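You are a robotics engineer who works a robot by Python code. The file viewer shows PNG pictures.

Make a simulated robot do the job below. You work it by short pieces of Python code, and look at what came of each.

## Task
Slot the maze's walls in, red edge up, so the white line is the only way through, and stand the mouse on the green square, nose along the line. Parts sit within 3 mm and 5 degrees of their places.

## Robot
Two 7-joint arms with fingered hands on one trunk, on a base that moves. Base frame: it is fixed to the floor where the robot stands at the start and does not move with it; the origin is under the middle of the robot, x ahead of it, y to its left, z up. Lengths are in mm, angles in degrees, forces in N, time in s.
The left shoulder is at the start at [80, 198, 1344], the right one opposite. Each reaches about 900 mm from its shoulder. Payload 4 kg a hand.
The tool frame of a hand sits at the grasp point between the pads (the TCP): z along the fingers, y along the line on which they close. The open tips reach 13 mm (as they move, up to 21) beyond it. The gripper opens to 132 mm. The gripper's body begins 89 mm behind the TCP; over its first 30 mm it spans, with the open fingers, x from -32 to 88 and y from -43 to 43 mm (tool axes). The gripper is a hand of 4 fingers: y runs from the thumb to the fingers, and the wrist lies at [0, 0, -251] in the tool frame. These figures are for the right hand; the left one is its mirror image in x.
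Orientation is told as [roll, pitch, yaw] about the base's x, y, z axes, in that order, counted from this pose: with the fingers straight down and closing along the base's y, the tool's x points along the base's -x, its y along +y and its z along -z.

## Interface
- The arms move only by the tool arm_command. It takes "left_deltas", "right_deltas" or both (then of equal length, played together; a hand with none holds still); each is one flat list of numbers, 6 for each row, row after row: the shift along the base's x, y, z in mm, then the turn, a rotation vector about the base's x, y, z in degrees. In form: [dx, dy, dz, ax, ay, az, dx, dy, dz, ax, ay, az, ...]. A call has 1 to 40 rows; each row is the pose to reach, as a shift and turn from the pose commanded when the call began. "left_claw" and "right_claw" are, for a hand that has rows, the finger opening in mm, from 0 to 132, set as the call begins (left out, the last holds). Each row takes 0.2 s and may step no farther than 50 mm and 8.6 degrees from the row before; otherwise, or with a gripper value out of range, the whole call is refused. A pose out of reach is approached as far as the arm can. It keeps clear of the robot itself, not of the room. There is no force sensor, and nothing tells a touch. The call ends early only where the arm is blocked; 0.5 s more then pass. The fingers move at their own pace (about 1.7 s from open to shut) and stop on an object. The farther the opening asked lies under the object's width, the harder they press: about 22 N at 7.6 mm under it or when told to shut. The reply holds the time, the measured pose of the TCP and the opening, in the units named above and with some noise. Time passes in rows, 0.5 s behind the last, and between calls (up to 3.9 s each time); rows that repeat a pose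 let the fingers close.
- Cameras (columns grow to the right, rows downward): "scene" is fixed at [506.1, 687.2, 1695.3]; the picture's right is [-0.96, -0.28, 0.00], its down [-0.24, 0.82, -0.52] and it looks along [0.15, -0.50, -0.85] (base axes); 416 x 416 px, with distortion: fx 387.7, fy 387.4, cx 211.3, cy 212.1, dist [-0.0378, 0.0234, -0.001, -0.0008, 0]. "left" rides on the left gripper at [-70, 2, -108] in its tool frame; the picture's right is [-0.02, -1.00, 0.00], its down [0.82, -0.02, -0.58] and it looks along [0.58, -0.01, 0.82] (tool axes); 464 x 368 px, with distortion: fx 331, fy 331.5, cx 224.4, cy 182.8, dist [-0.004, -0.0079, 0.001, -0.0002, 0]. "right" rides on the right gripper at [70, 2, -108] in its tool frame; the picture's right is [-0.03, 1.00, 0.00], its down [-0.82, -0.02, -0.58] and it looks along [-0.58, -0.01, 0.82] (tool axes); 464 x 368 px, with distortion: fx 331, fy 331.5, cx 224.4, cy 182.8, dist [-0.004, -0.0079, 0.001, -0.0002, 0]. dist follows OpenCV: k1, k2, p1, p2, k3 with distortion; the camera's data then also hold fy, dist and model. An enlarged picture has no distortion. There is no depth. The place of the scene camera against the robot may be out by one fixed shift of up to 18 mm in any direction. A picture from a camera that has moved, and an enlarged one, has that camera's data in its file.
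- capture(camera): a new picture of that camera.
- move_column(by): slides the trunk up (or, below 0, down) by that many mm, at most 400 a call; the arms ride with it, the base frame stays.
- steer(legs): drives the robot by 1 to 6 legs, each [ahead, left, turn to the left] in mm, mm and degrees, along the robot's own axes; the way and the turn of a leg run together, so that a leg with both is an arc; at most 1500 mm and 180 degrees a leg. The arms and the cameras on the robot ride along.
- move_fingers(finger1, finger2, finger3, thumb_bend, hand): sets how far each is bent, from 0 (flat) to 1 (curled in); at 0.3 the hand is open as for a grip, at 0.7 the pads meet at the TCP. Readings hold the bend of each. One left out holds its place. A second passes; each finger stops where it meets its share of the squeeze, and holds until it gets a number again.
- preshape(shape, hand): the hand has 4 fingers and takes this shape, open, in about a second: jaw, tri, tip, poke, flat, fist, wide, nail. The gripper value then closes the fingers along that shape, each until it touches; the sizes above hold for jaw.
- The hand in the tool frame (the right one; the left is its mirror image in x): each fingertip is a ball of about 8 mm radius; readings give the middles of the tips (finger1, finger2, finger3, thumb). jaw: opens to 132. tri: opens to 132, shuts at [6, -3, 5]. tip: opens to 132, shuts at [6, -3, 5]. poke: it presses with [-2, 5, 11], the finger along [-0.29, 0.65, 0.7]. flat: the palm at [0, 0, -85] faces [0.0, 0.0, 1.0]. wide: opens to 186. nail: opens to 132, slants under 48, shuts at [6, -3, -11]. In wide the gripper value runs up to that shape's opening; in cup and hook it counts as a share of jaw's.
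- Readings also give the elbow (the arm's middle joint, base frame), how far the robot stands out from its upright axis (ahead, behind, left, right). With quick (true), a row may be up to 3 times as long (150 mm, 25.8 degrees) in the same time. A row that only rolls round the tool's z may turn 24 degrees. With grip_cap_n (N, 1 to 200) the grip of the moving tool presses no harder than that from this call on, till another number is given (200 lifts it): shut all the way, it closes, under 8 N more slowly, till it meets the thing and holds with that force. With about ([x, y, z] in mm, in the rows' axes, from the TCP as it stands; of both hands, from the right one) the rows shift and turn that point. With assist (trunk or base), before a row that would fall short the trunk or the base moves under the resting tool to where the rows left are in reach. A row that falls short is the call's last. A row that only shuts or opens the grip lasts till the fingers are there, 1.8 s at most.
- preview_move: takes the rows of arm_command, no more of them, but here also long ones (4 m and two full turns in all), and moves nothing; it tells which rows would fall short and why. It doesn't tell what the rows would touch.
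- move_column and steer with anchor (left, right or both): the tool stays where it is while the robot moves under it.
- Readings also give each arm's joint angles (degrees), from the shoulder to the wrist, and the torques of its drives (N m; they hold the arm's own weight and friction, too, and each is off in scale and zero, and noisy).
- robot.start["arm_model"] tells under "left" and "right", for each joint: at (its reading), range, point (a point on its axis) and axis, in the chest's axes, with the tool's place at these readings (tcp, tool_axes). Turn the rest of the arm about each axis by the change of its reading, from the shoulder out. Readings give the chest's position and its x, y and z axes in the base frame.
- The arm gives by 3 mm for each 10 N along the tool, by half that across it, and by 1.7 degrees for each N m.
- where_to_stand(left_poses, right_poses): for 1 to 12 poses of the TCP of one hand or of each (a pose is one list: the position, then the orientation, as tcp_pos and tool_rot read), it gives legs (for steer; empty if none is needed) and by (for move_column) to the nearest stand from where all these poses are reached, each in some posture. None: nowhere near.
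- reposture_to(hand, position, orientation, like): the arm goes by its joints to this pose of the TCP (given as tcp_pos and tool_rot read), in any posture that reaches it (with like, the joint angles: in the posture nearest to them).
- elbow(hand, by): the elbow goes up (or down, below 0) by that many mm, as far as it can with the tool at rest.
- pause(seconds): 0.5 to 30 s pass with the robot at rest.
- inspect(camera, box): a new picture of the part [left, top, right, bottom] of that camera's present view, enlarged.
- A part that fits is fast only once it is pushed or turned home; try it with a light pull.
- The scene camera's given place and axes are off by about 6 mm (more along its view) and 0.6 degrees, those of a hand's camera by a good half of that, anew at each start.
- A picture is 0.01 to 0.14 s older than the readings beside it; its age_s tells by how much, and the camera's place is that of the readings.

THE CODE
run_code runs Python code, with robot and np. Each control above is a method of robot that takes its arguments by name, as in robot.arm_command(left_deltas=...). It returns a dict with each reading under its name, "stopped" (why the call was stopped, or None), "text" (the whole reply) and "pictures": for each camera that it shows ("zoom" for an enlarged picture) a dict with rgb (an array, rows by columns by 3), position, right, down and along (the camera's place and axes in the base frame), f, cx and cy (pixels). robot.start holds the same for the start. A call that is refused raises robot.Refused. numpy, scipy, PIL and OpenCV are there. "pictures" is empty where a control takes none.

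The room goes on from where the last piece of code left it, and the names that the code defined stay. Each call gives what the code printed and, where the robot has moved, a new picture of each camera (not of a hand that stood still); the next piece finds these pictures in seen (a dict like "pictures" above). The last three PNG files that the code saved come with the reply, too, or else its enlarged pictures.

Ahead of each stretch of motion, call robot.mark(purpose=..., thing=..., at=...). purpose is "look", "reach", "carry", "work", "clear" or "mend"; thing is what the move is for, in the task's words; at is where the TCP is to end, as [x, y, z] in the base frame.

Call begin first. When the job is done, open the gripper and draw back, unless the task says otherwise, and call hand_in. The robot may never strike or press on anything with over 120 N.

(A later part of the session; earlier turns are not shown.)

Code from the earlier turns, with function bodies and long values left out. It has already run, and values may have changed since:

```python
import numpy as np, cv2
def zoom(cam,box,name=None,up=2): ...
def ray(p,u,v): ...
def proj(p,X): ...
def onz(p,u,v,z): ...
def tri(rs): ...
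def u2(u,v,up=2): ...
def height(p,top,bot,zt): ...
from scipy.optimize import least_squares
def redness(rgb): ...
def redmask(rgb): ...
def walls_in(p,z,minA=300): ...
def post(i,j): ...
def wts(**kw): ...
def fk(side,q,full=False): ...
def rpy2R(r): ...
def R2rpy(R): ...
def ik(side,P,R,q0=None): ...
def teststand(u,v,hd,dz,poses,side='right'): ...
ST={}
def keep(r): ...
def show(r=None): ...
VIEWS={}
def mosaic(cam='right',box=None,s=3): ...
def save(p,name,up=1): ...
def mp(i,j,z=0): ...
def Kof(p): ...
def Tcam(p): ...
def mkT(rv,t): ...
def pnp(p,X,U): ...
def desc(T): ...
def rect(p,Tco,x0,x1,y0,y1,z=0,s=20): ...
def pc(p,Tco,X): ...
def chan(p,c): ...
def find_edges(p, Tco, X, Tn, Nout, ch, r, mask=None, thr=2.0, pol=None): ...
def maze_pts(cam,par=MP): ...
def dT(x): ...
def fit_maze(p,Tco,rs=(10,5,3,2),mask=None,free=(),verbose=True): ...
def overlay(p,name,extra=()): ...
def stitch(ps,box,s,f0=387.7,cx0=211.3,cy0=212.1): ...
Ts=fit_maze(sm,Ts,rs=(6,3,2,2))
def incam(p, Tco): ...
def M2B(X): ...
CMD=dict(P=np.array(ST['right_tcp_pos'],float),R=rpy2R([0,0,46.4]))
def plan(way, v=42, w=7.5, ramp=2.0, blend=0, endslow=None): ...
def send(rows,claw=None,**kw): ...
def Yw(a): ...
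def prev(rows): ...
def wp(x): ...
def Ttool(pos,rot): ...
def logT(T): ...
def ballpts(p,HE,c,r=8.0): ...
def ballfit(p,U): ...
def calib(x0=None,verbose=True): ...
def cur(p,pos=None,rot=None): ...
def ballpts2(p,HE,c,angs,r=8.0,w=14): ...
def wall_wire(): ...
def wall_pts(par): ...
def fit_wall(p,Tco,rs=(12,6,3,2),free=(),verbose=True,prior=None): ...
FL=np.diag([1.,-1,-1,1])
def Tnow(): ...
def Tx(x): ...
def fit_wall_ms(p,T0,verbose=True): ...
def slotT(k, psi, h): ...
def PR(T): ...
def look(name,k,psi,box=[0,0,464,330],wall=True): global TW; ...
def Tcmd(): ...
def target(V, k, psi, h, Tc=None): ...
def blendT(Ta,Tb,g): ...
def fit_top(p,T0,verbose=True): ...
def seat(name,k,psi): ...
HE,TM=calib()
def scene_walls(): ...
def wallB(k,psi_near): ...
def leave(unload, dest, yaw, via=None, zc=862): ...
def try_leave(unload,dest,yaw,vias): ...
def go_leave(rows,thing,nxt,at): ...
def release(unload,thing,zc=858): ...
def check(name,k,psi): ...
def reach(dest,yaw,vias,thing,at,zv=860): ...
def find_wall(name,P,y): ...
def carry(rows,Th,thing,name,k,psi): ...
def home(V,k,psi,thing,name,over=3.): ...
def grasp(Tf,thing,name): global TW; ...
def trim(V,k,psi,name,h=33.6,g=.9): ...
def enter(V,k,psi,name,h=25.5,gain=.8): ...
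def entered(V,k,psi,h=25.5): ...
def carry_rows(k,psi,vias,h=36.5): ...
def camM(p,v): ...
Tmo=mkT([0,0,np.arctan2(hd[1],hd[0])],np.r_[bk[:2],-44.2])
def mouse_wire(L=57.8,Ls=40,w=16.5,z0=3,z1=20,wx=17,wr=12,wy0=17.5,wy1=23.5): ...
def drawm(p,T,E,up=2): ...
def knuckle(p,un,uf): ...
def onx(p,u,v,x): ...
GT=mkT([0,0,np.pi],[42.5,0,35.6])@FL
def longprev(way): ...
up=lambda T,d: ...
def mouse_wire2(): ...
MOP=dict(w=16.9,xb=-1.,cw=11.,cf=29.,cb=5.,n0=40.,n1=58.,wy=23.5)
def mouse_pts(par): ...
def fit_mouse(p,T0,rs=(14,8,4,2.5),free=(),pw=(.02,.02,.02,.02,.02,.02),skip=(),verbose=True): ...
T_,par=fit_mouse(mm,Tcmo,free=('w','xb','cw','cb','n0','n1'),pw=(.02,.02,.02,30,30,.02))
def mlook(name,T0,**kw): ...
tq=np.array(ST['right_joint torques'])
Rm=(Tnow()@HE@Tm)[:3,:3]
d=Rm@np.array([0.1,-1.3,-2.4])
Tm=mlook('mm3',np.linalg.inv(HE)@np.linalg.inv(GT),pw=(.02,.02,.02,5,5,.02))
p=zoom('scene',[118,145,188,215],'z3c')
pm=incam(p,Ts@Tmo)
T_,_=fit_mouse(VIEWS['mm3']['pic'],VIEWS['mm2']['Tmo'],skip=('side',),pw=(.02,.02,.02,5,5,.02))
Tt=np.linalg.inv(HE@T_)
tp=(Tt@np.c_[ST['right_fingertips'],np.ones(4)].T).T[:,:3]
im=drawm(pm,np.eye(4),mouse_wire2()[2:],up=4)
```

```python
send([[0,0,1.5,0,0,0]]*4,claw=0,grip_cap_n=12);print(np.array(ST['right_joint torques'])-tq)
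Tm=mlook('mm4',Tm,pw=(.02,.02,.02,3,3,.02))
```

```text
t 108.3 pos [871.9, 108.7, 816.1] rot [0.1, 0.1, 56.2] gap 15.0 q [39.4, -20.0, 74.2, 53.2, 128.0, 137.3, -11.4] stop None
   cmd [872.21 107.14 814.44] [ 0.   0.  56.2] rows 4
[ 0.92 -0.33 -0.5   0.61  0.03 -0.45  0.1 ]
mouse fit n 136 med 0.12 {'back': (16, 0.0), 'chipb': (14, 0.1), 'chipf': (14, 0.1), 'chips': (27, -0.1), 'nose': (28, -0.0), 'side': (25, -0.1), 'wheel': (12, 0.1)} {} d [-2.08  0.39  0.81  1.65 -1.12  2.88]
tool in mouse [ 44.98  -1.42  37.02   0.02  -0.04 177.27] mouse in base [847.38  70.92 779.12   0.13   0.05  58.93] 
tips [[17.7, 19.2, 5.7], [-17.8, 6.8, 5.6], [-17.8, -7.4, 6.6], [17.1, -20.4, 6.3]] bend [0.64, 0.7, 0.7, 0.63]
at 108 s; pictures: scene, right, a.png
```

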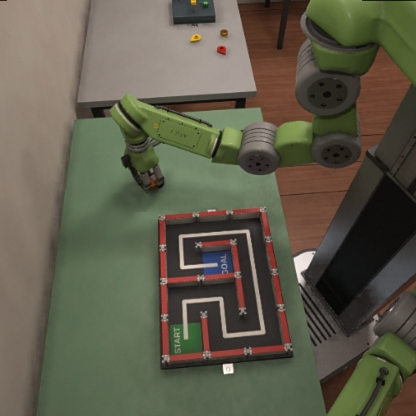

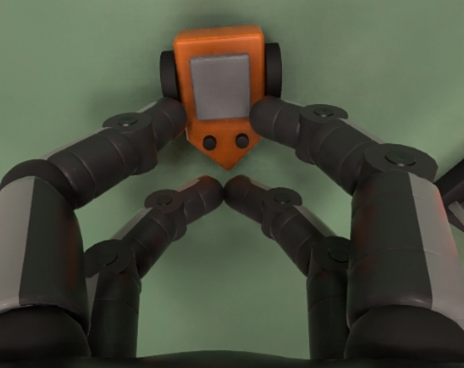

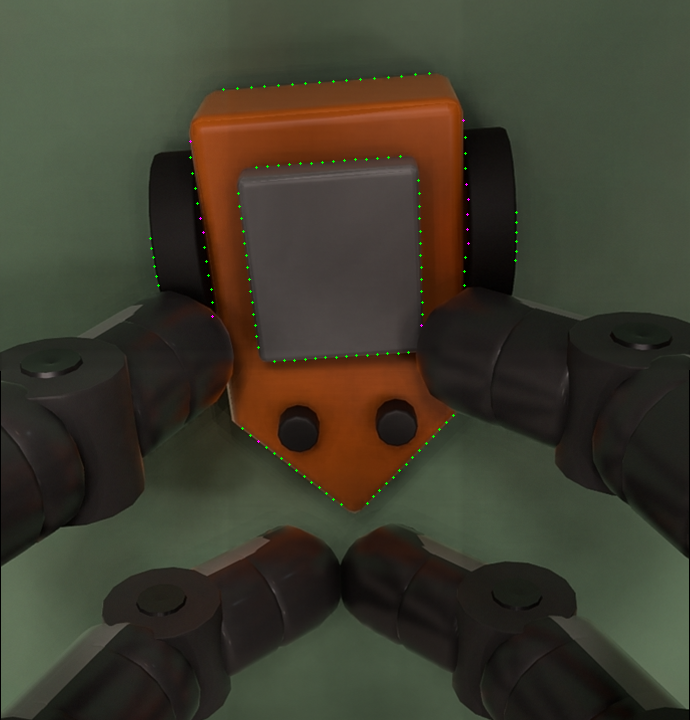

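```python
sets=[('m1',132),('m2',132),('m3',40),('mm',38),('f2',30),('f3',30),('f4',30),('f5',30),('f6',30),('m4',30)]
BL=[]
for k,g in sets:
    p=VIEWS[k]['pic']
    for sx in(1,-1):
        for sy in(1,-1):
            c=np.array([18.*sx,sy*(g/2+8),5])
            Ub=ballpts2(p,HE,c,np.arange(150,260,8) if sy>0 else np.arange(-80,30,8))
            if len(Ub)>8: BL.append((k,c,ballfit(p,Ub)))
def f(x):
    H=HE@dT(np.r_[x[:3],0,0,0]);Hi=np.linalg.inv(H)
    return np.concatenate([np.linalg.norm(np.cross(D,(Hi@np.r_[c,1])[:3]),axis=1)-x[3] for k,c,D in BL])
s_=least_squares(f,[0,0,0,8],loss='soft_l1',f_scale=.3);print(s_.x,np.median(np.abs(s_.fun)),'tool shift of camera',HE[:3,:3]@s_.x[:3],HE[:3,3])
p=zoom('right',[170,85,270,164],'g1',up=3)
p=zoom('scene',[118,145,188,215],'z3d')
```

```text
[ 0.16 -0.11 -0.72  7.95] 0.21421710143202155 tool shift of camera [ 0.5   0.17 -0.53] [  70.46    2.5  -114.26]
at 108 s; pictures: g1.png, z3d.png
```

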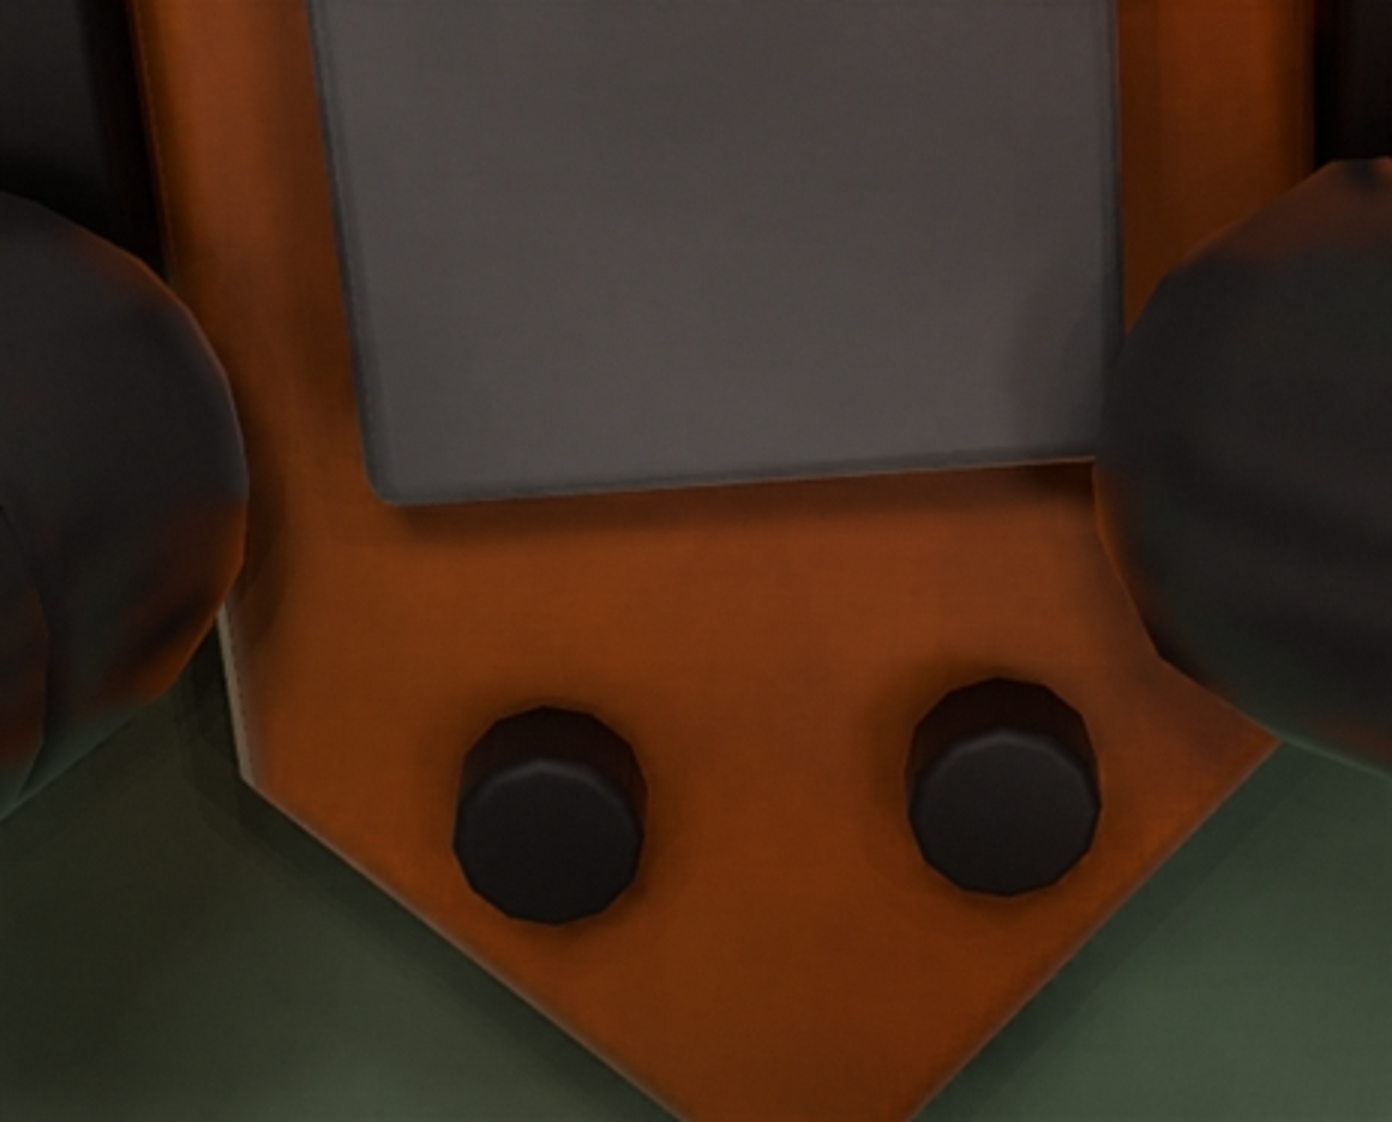

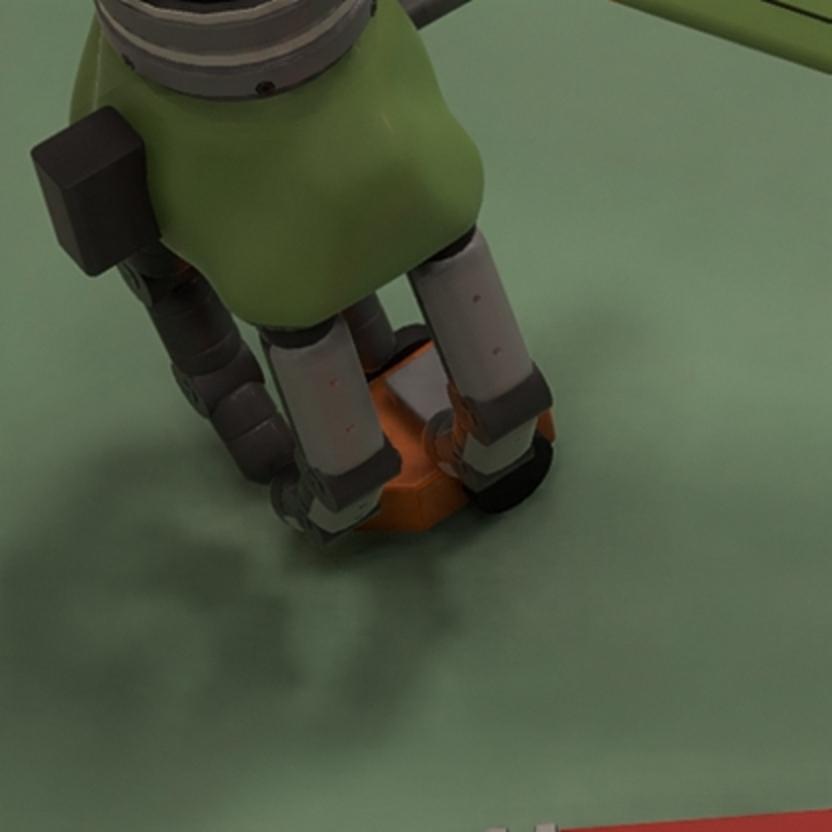

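```python
def mtarget(Tm,x,y,z):
    # commanded tool pose (level) for a wanted TCP place in the mouse frame
    Tb=Tcmd()@HE@Tm;P=(Tb@np.array([x,y,z,1]))[:3];yaw=desc(Tb)[5];return P,yaw
P,yaw=mtarget(Tm,39.3,0,39.8);print(P-CMD['P'],yaw)
robot.mark(purpose='mend',thing='the mouse',at=(P-[0,0,2]).round(1).tolist())
d=P-CMD['P'];a=yaw-R2rpy(CMD['R'])[2]
send([[0,0,2.5,0,0,0],[d[0]*.3,d[1]*.3,d[2]+2,0,0,a*.3],[d[0]*.85,d[1]*.85,d[2]+2,0,0,a*.85],[d[0],d[1],d[2]+1,0,0,a]],claw=27,grip_cap_n=200);print(np.array(ST['right_joint torques'])-tq)
Tm=mlook('mm5',np.linalg.inv(HE)@np.linalg.inv(mkT([0,0,np.pi],[39.3,0,40])@FL),pw=(.02,.02,.02,5,5,.02))
```

```text
[-4.15 -4.14  2.77] 58.93078161065712
t 109.6 pos [867.9, 103.7, 818.4] rot [-0.1, 0.2, 58.8] gap 27.3 q [40.0, -21.6, 75.9, 53.4, 127.6, 137.7, -14.9] stop None
   cmd [868.06 103.01 818.22] [ 0.    0.   58.93] rows 4
[ 0.16  1.41  0.99  1.17  0.11 -0.16  0.06]
mouse fit n 141 med 0.11 {'back': (16, 0.1), 'chipb': (14, 0.1), 'chipf': (14, 0.0), 'chips': (28, -0.0), 'nose': (28, 0.0), 'side': (31, 0.4), 'wheel': (10, 0.2)} {} d [-0.8   0.56  0.31  0.09 -0.11 -1.36]
tool in mouse [  40.14   -0.15   39.67    0.08   -0.11 -178.64] mouse in base [846.15  69.89 778.8   -0.02   0.09  57.44] 
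tips [[17.9, 22.1, 4.6], [-18.0, 20.9, 5.9], [-18.5, -21.2, 4.9], [18.4, -22.0, 5.0]] bend [0.62, 0.62, 0.62, 0.62]
at 110 s; pictures: scene, right, a.png
```

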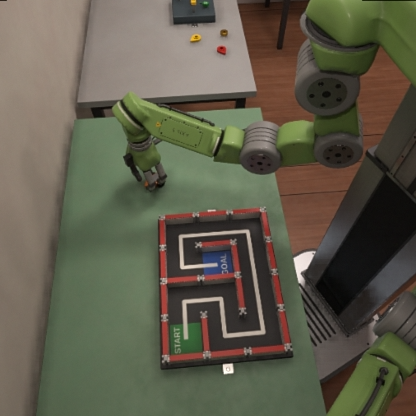

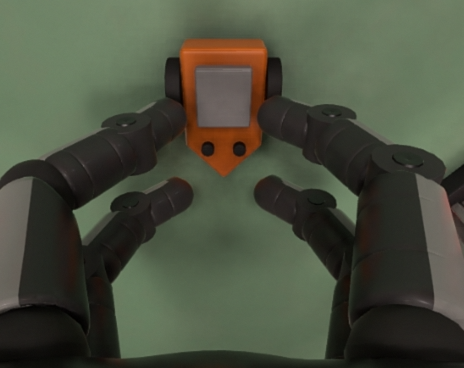

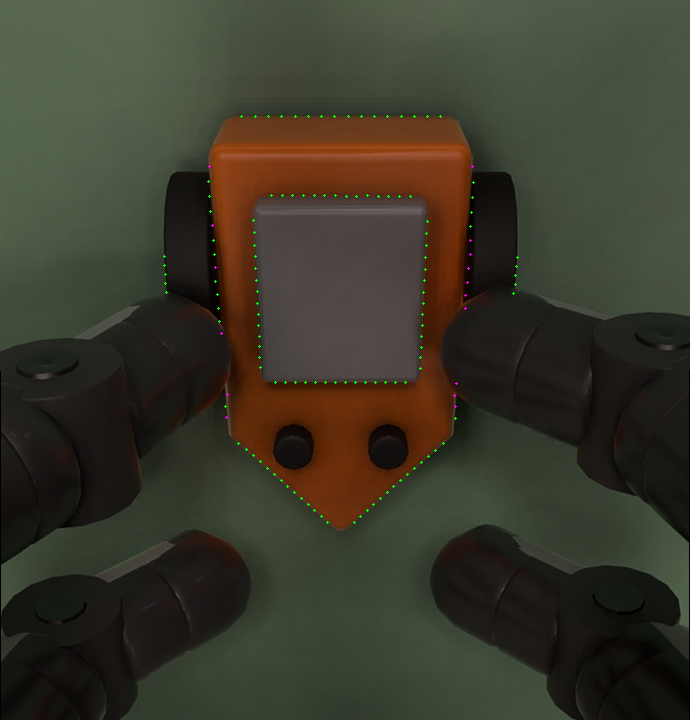

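```python
p=zoom('scene',[118,145,188,215],'z3e')
Tmo2=np.linalg.inv(TM)@Tnow()@HE@Tm;d=desc(Tmo2);print(d,desc(Tmo));Tmo2=mkT([0,0,np.radians(d[5])],[d[0],d[1],-44.2])
pm=incam(p,Ts@Tmo2)
Tt=np.linalg.inv(HE@Tm);tp=(Tt@np.array([[18,21.5,5,1],[-18,21.5,5,1],[-18,-21.5,5,1],[18,-21.5,5,1]]).T).T[:,:3];print(tp)
im=drawm(pm,np.eye(4),mouse_wire(L=58.3,Ls=40.2,w=17.1,z0=4,z1=22)[:4]+mouse_wire2()[4:7],up=4)
for c in tp:
    u=(proj(pm,c)[0]+.5)*4-.5;r=8*p['f']/((c-pm['position'])@pm['along'])*4
    cv2.circle(im,(int(u[0]),int(u[1])),int(r),(255,255,0),1,cv2.LINE_AA)
save(im[560:1200,340:1200],'b',1.6)
save(drawm(pm,np.eye(4),[],up=4)[560:1200,340:1200],'a',1.6)
```

```text
[ 271.46 -517.04  -43.95   -0.02    0.09   35.64] [ 273.62 -515.12  -44.2     0.      0.     34.39]
[[ 21.63  20.91  34.67]
 [ 57.62  21.76  34.6 ]
 [ 58.63 -21.23  34.66]
 [ 22.64 -22.08  34.73]]
at 110 s; pictures: z3e.png, b.png, a.png
```

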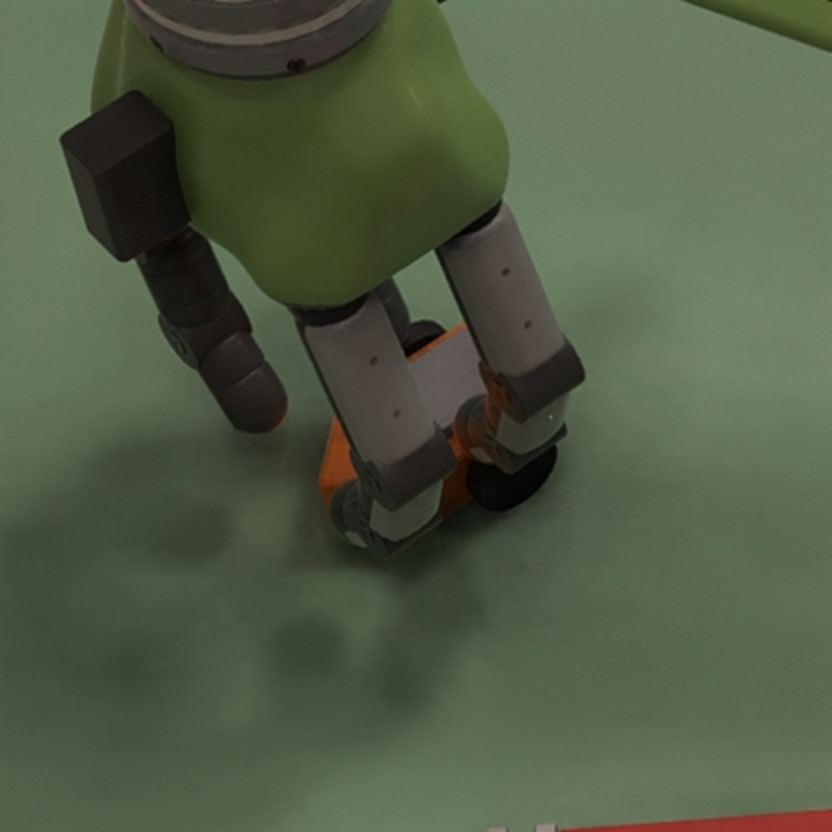

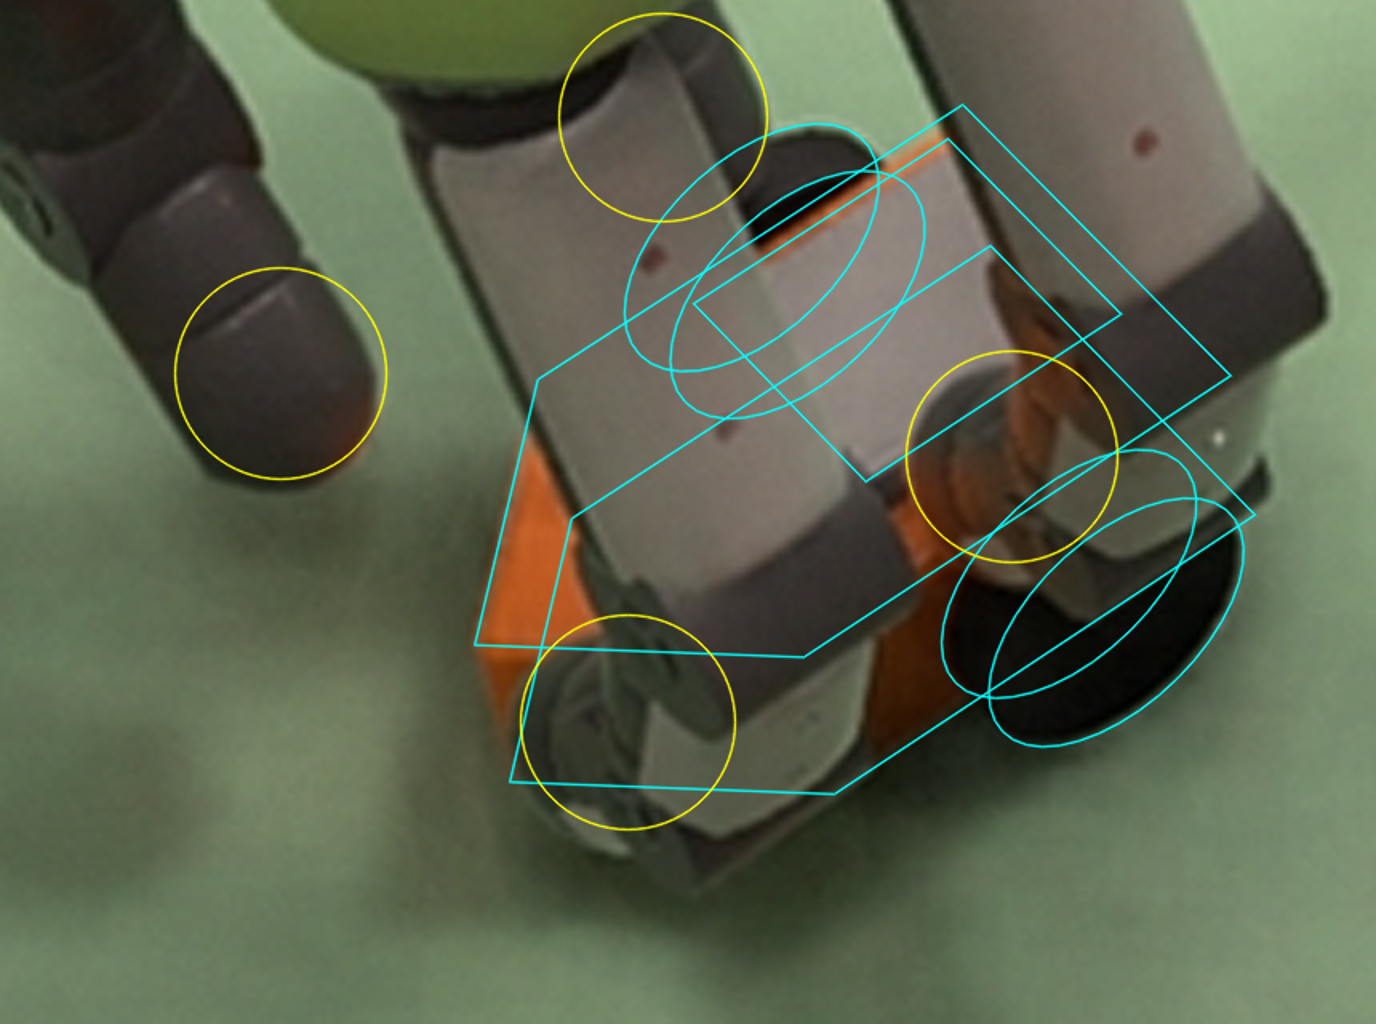

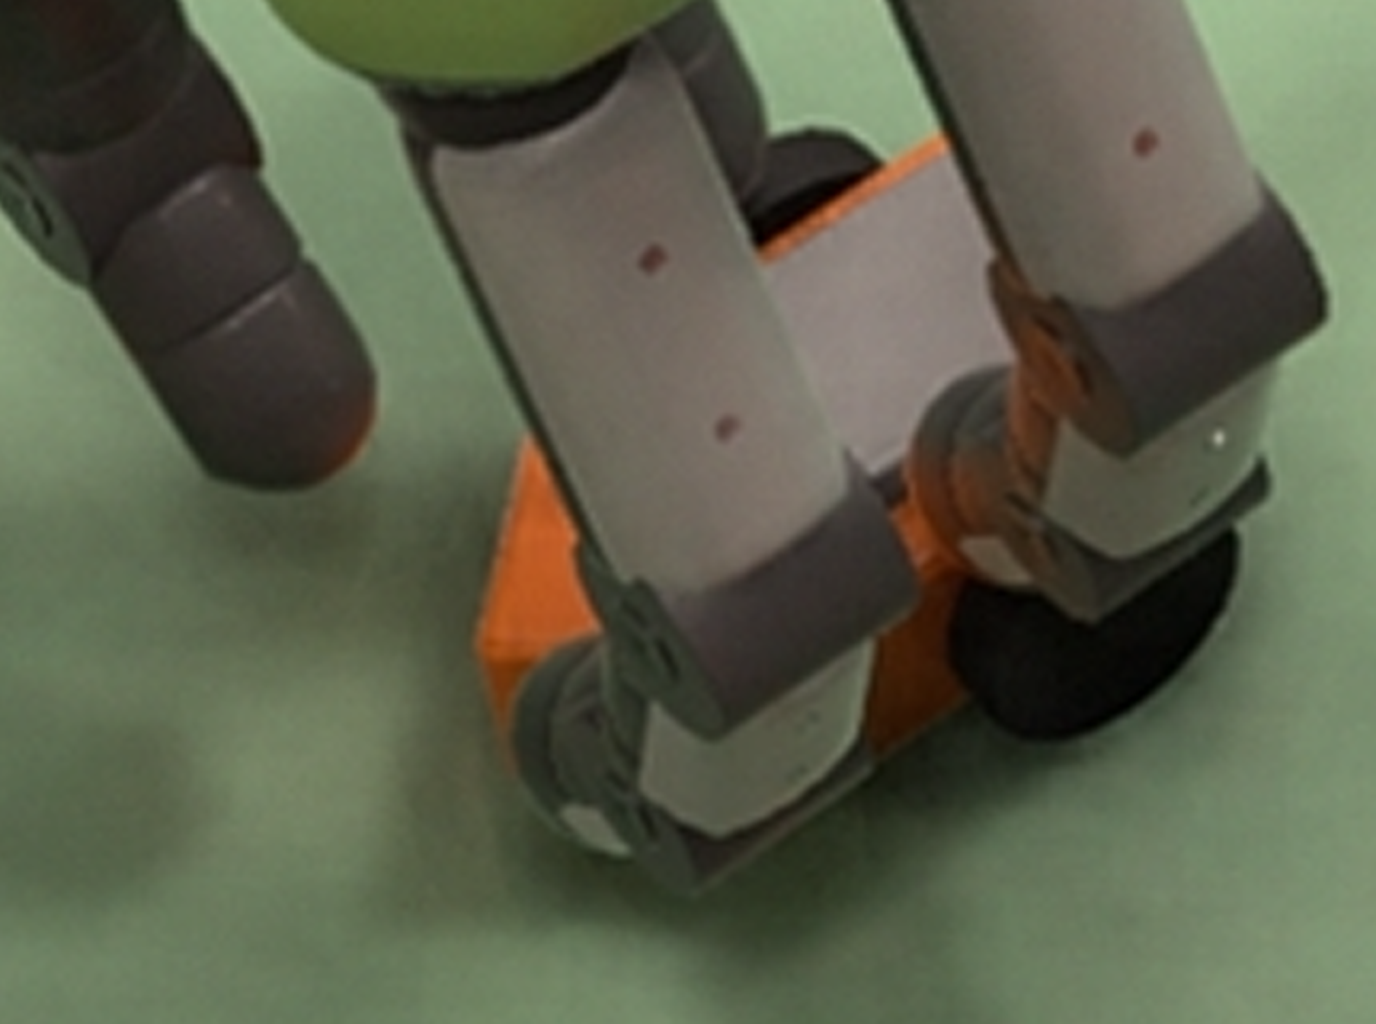

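```python
robot.mark(purpose='reach',thing='the mouse',at=(CMD['P']-[0,0,1.8]).round(1).tolist())
send([[0,0,-1.2,0,0,-.8],[0,0,-1.9,0,0,-1.3]]);print(np.array(ST['right_joint torques'])-tq)
Tm=mlook('mm6',Tm,pw=(.02,.02,.02,5,5,.02))
tt=desc(np.linalg.inv(HE@Tm)@FL)
if 37.3<tt[2]<38.9 and 38.5<tt[0]<41.8:
    send([[0]*6],claw=0);print(np.array(ST['right_joint torques'])-tq)
    Tm=mlook('mm7',Tm,pw=(.02,.02,.02,3,3,.02))
```

```text
t 110.3 pos [867.9, 104.2, 817.3] rot [0.0, 0.4, 57.7] gap 27.4 q [40.0, -21.4, 75.6, 53.4, 127.5, 137.8, -13.8] stop None
   cmd [868.06 103.01 816.32] [ 0.    0.   57.63] rows 2
[-0.23  0.73  0.3   0.44  0.06 -0.12  0.08]
mouse fit n 138 med 0.13 {'back': (16, 0.0), 'chipb': (14, 0.0), 'chipf': (14, -0.0), 'chips': (28, -0.0), 'nose': (28, 0.0), 'side': (28, -0.0), 'wheel': (10, 0.1)} {} d [ 0.03 -0.53  0.76 -0.04 -0.11  0.97]
tool in mouse [  40.14    0.09   38.87    0.05   -0.21 -179.62] mouse in base [846.21  70.27 778.56   0.05   0.19  57.32] 
tips [[17.7, 20.9, 5.2], [-18.0, 20.9, 5.9], [-18.5, -21.2, 4.9], [18.4, -22.0, 5.0]] bend [0.62, 0.62, 0.62, 0.62]
t 111.0 pos [867.1, 104.6, 815.5] rot [0.0, 0.4, 57.7] gap 20.9 q [39.9, -21.4, 75.4, 53.5, 127.5, 137.7, -13.8] stop None
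   cmd [868.06 103.01 816.32] [ 0.    0.   57.63] rows 1
[ 0.45  0.82  0.79  1.57  0.16 -0.22  0.07]
mouse fit n 132 med 0.23 {'back': (16, 0.1), 'chipb': (14, -0.1), 'chipf': (14, -0.2), 'chips': (23, 0.1), 'nose': (28, 0.1), 'side': (26, -0.3), 'wheel': (11, 0.9)} {} d [-0.16  1.44  0.67 -0.    0.03 -0.31]
tool in mouse [  40.3    -1.26   38.21    0.05   -0.19 -179.3 ] mouse in base [843.99  71.38 777.44   0.04   0.21  57.  ] 
tips [[17.7, 17.5, 5.3], [-18.2, 15.7, 5.2], [-17.8, -16.2, 5.1], [17.6, -20.6, 5.3]] bend [0.64, 0.65, 0.65, 0.63]
at 112 s; pictures: scene, right, a.png
```

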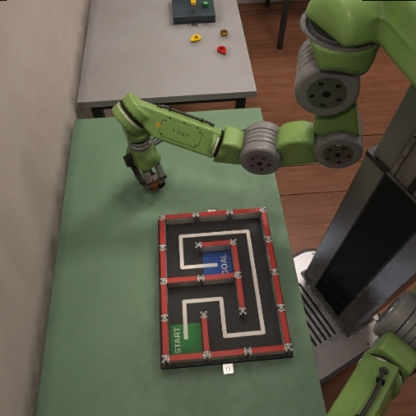

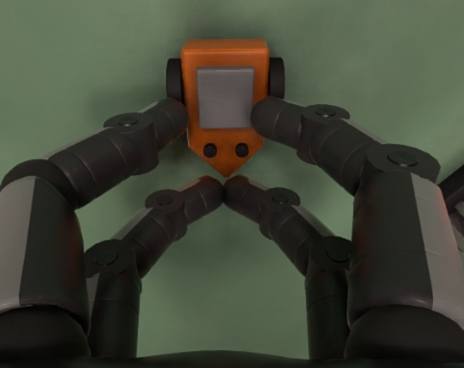

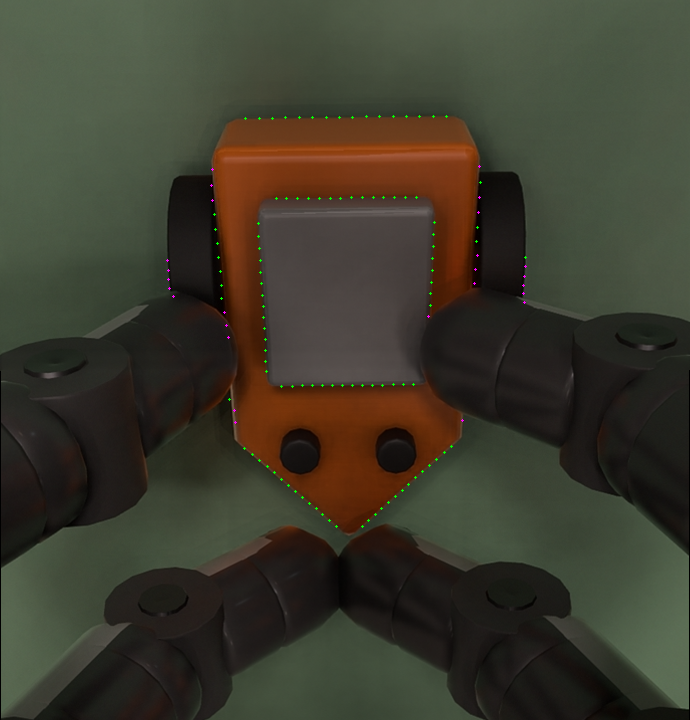

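```python
robot.mark(purpose='mend',thing='the mouse',at=CMD['P'].round(1).tolist())
r=keep(robot.move_fingers(thumb_bend=0.7,hand='right'));show();print(np.array(ST['right_joint torques'])-tq)
Tm=mlook('mm8',Tm,pw=(.02,.02,.02,3,3,.02))
p=zoom('right',[150,70,290,181],'g1',up=3)
```

```text
t 112.9 pos [867.9, 105.4, 820.7] rot [-0.3, 0.3, 57.7] gap 19.0 q [39.7, -21.5, 75.8, 53.5, 127.1, 137.8, -13.7] stop None
[ 0.44 -2.05 -1.85 -0.59  0.05 -0.23  0.08]
mouse fit n 37 med 0.19 {'back': (13, -0.0), 'chipb': (7, 0.2), 'chipf': (5, 1.4), 'chips': (1, 0.2), 'nose': (1, 1.4), 'side': (7, 0.2), 'wheel': (3, -0.1)} {} d [ 0.9  -1.47 -0.07  0.01  9.12 -2.18]
tool in mouse [  36.92    0.75   40.54    0.34    8.93 -177.1 ] mouse in base [843.99  69.72 786.61  -0.43   9.22  54.76] 
tips [[17.9, 5.3, -0.7], [-18.7, 3.7, 4.1], [-18.6, -4.4, 4.4], [18.0, -27.2, 10.6]] bend [0.73, 0.72, 0.71, 0.66]
at 113 s; pictures: scene, right, a.png, g1.png
```

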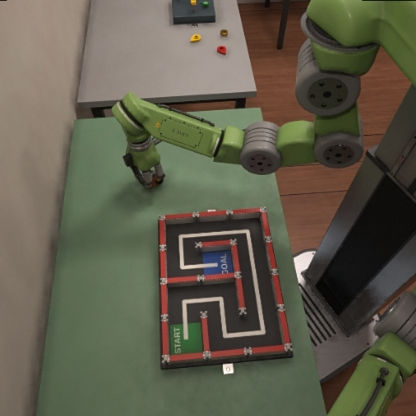

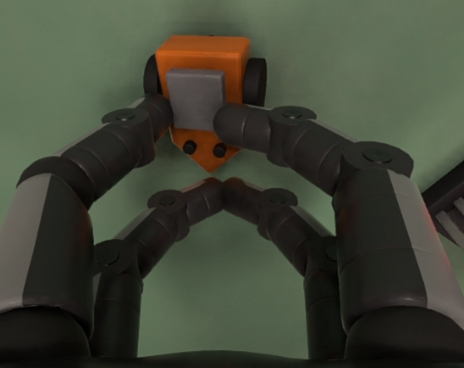

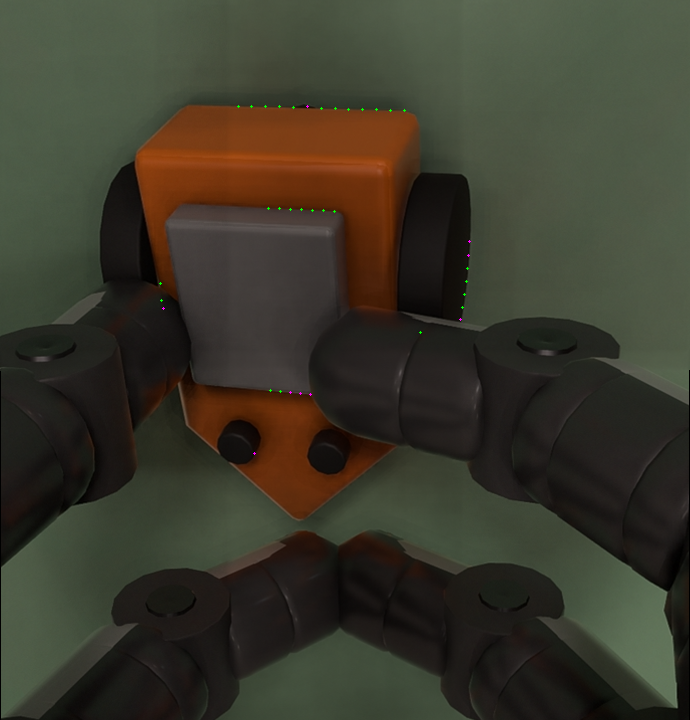

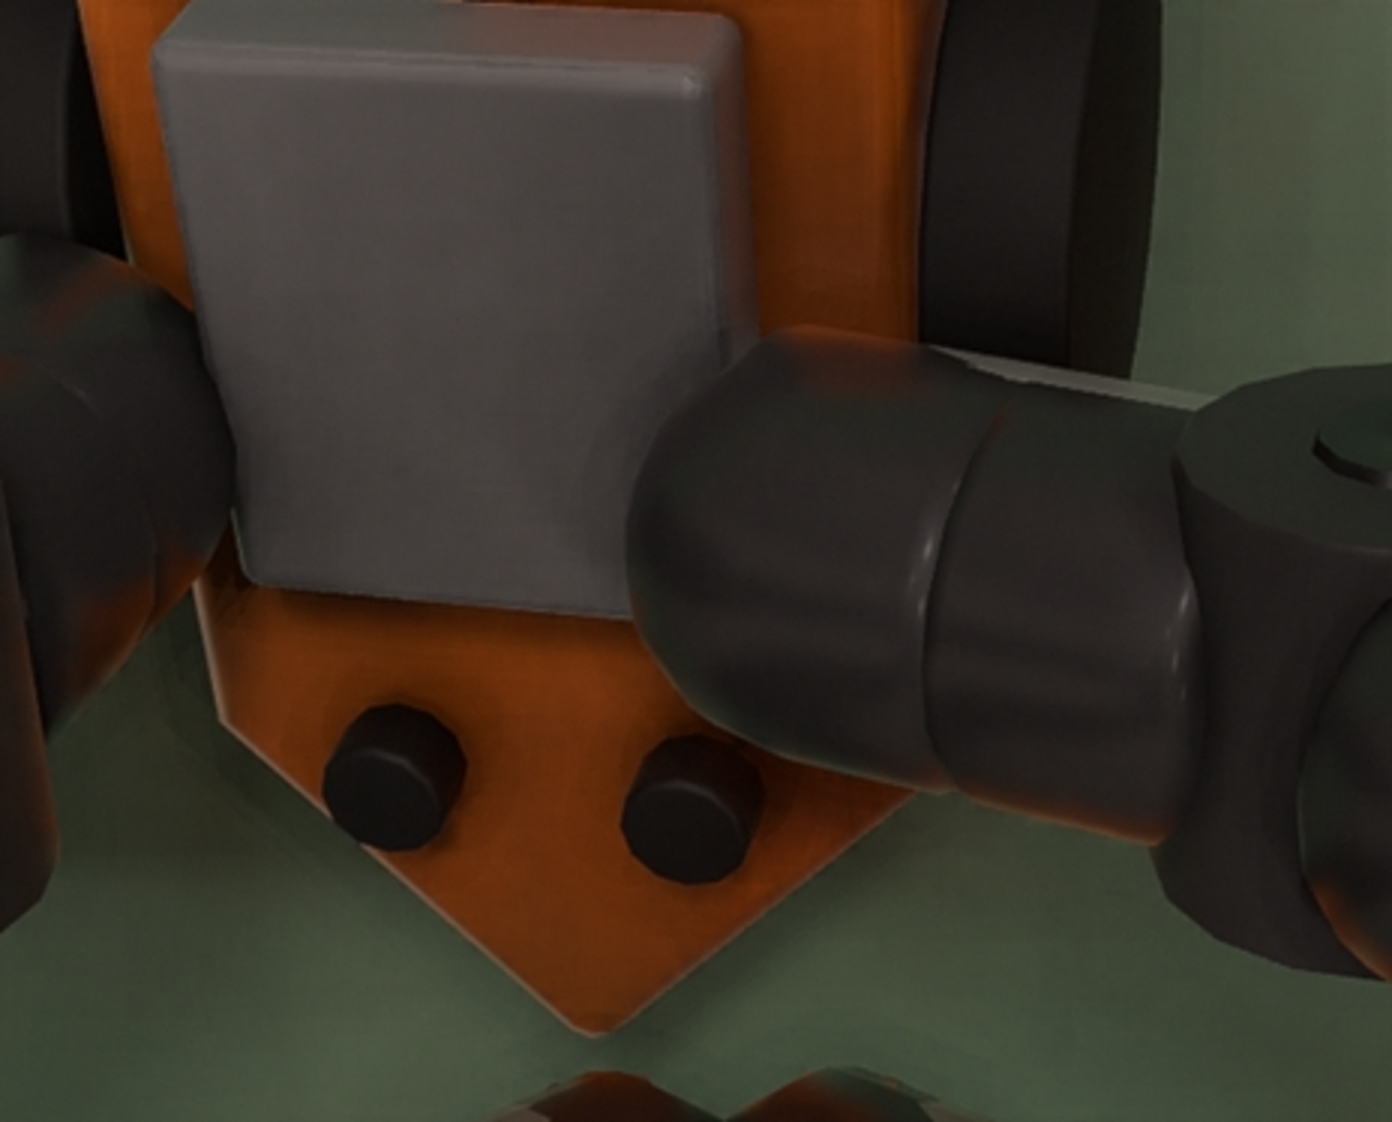

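```python
robot.mark(purpose='mend',thing='the mouse',at=(CMD['P']+[0,0,8]).round(1).tolist())
send([[0,0,3,0,0,0],[0,0,5,0,0,0],[0,0,7,0,0,0],[0,0,8,0,0,0]],claw=42)
mm9=mosaic('right',[110,0,340,240],3);save(mm9,'a')
```

```text
t 114.1 pos [866.6, 102.5, 824.5] rot [0.1, 0.2, 57.3] gap 38.6 q [40.2, -22.1, 77.0, 53.5, 126.7, 139.1, -14.6] stop None
   cmd [868.06 103.01 824.32] [ 0.    0.   57.63] rows 4
at 114 s; pictures: scene, right, a.png
```

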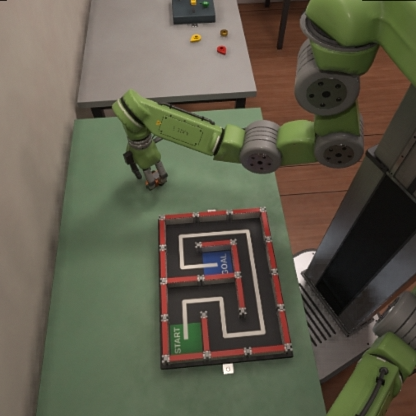

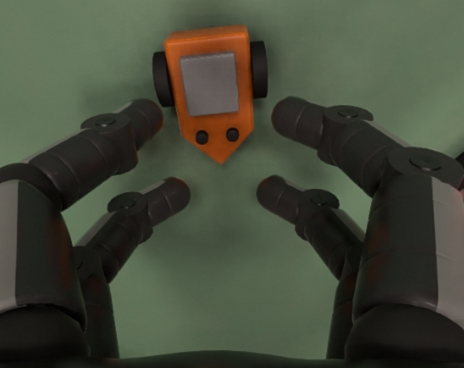

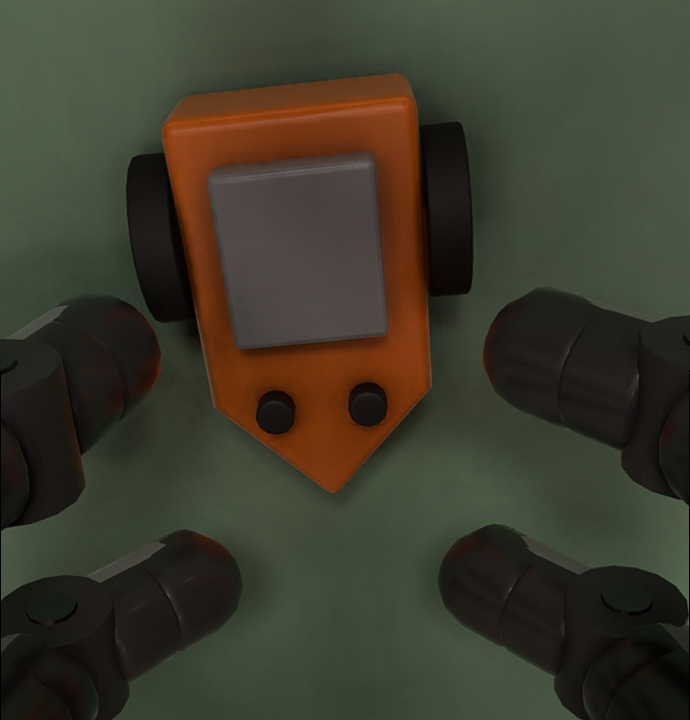

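```python
def mpnp(p,pts):
    X=dict(c1=[5.3,-11,28],c2=[5.3,11,28],c3=[29,11,28],c4=[29,-11,28],nose=[58,0,22],f1=[40.2,-17.1,22],f2=[40.2,17.1,22],b1=[-.8,-17,4],b2=[-.8,17,4])
    return pnp(p,[X[k] for k in pts],np.array(list(pts.values()),float))[0]
T0=mpnp(mm9,dict(c1=(208,177),c2=(375,161),c3=(388,336),c4=(238,351),nose=(333,493),f1=(215,406),f2=(431,386),b1=(182,95),b2=(407,72)))
d=desc(Tnow()@HE@T0);T0=np.linalg.inv(Tnow()@HE)@mkT([0,0,np.radians(d[5])],d[:3])
T0=T0@mkT([0,0,0],[0,0,0])
Tm,_=fit_mouse(mm9,T0,rs=(20,14,8,4,2.5),pw=(.02,.02,.02,5,5,.02));print('tool in mouse',desc(np.linalg.inv(HE@Tm)@FL),desc(Tnow()@HE@Tm));overlay(mm9,'b')
tt=desc(np.linalg.inv(HE@Tm)@FL)
if abs(tt[2]-46)<3:
    P,yaw=mtarget(Tm,17,0,42.5);print(P-CMD['P'],yaw)
    rows=plan([(P+[0,0,2.5],Yw(yaw)),(P,Yw(yaw))],v=12,w=3,blend=4)
    robot.mark(purpose='reach',thing='the mouse',at=(P-[0,0,11.5]).round(1).tolist())
    send(rows)
    Tm=mlook('mm10',np.linalg.inv(HE)@np.linalg.inv(mkT([0,0,np.pi],[17,0,42.5])@FL),rs=(20,14,8,4,2.5),pw=(.02,.02,.02,5,5,.02))
```

```text
mouse fit n 152 med 0.17 {'back': (16, -0.1), 'chipb': (14, 0.0), 'chipf': (14, 0.1), 'chips': (28, -0.1), 'nose': (28, 0.0), 'side': (40, 0.6), 'wheel': (12, -0.0)} {} d [-0.62 -0.18  1.66  0.29  0.03  0.16]
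tool in mouse [ 43.81   2.5   45.47   0.18  -0.15 175.54] [847.86  62.81 779.04   0.29   0.03  61.76]
[-10.34 -24.84  -3.06] 62.088785079176304
t 115.6 pos [858.9, 79.1, 822.4] rot [0.1, 0.1, 61.9] gap 42.4 q [43.7, -25.4, 78.8, 54.5, 127.5, 138.1, -21.8] stop None
   cmd [857.71  78.16 821.26] [ 0.    0.   62.09] rows 5
mouse fit n 152 med 0.29 {'back': (16, 0.0), 'chipb': (14, -0.3), 'chipf': (14, -0.6), 'chips': (28, 0.3), 'nose': (28, -0.0), 'side': (40, 0.6), 'wheel': (12, 0.5)} {} d [-1.2   0.99 -0.45  0.02  0.12 -0.27]
tool in mouse [  18.17   -1.01   42.94    0.02    0.12 -179.73] mouse in base [849.22  63.49 779.53   0.12   0.22  61.63] 
tips [[18.5, 29.8, 5.1], [-18.2, 28.3, 4.9], [-17.5, -28.8, 4.7], [18.8, -28.9, 5.3]] bend [0.57, 0.58, 0.58, 0.57]
at 116 s; pictures: scene, right, b.png, a.png
```

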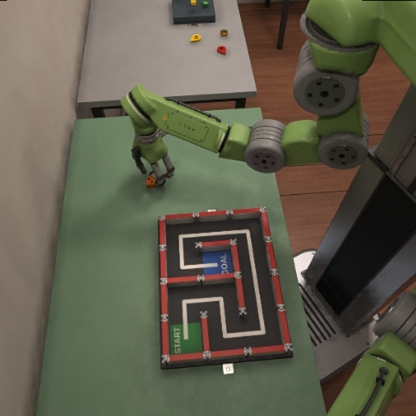

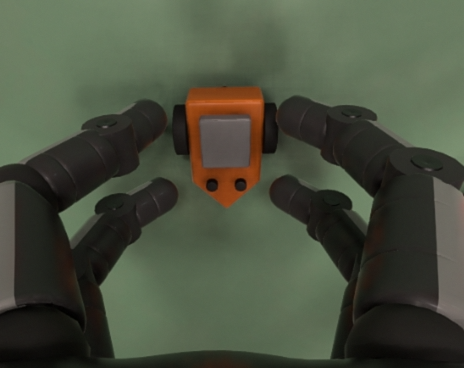

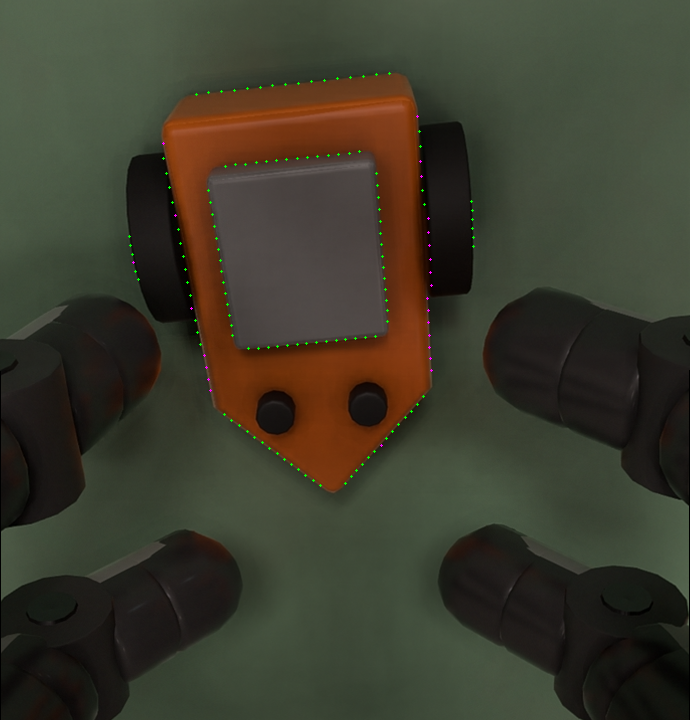

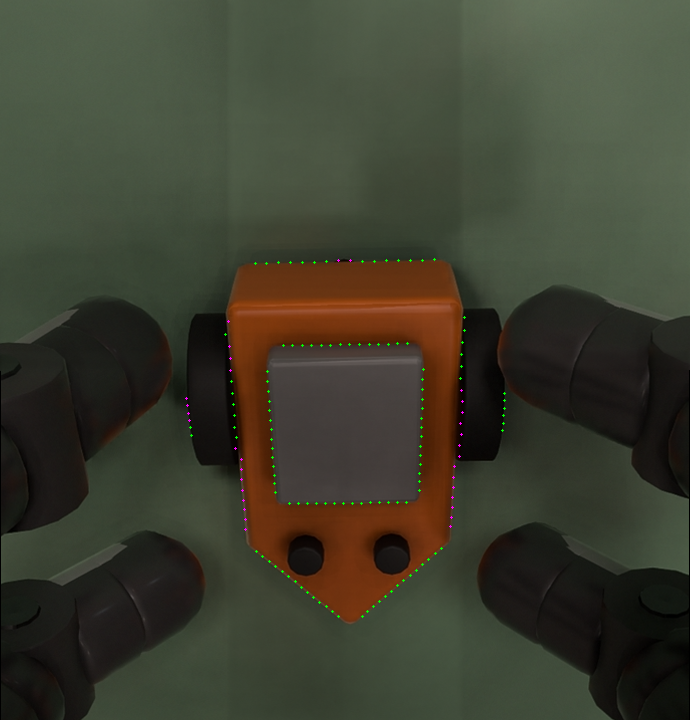

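```python
Rm=(Tnow()@HE@Tm)[:3,:3];d=Rm@np.array([-.7,.7,0]);d[2]=-11.6
send([np.r_[d*[.7,.7,.3],0,0,0],np.r_[d*[1,1,.75],0,0,0],np.r_[d,0,0,0]]);print(np.array(ST['right_joint torques'])-tq)
Tm=mlook('mm11',np.linalg.inv(HE)@np.linalg.inv(mkT([0,0,np.pi],[17.3,0,31])@FL),rs=(20,14,8,4,2.5),pw=(.02,.02,.02,5,5,.02))
```

```text
t 116.5 pos [854.9, 77.1, 807.7] rot [0.2, 0.1, 61.9] gap 42.4 q [43.8, -25.5, 76.4, 55.7, 129.1, 135.8, -20.3] stop None
   cmd [856.77  77.88 809.66] [ 0.    0.   62.09] rows 3
[-0.17 -0.1   1.24  1.74  0.15 -0.2   0.1 ]
mouse fit n 151 med 0.36 {'back': (16, -0.0), 'chipb': (14, -0.3), 'chipf': (14, -0.8), 'chips': (28, 0.2), 'nose': (28, 0.0), 'side': (39, 0.9), 'wheel': (12, 0.6)} {} d [ 1.06 -0.55  1.52  0.    0.16 -0.24]
tool in mouse [  16.22    0.52   29.45    0.      0.16 -179.76] mouse in base [847.5   62.5  778.32   0.2    0.26  61.66] 
tips [[18.5, 29.8, 5.1], [-18.2, 28.3, 4.9], [-17.5, -28.8, 4.7], [18.8, -28.9, 5.3]] bend [0.57, 0.58, 0.58, 0.57]
at 117 s; pictures: scene, right, a.png
```

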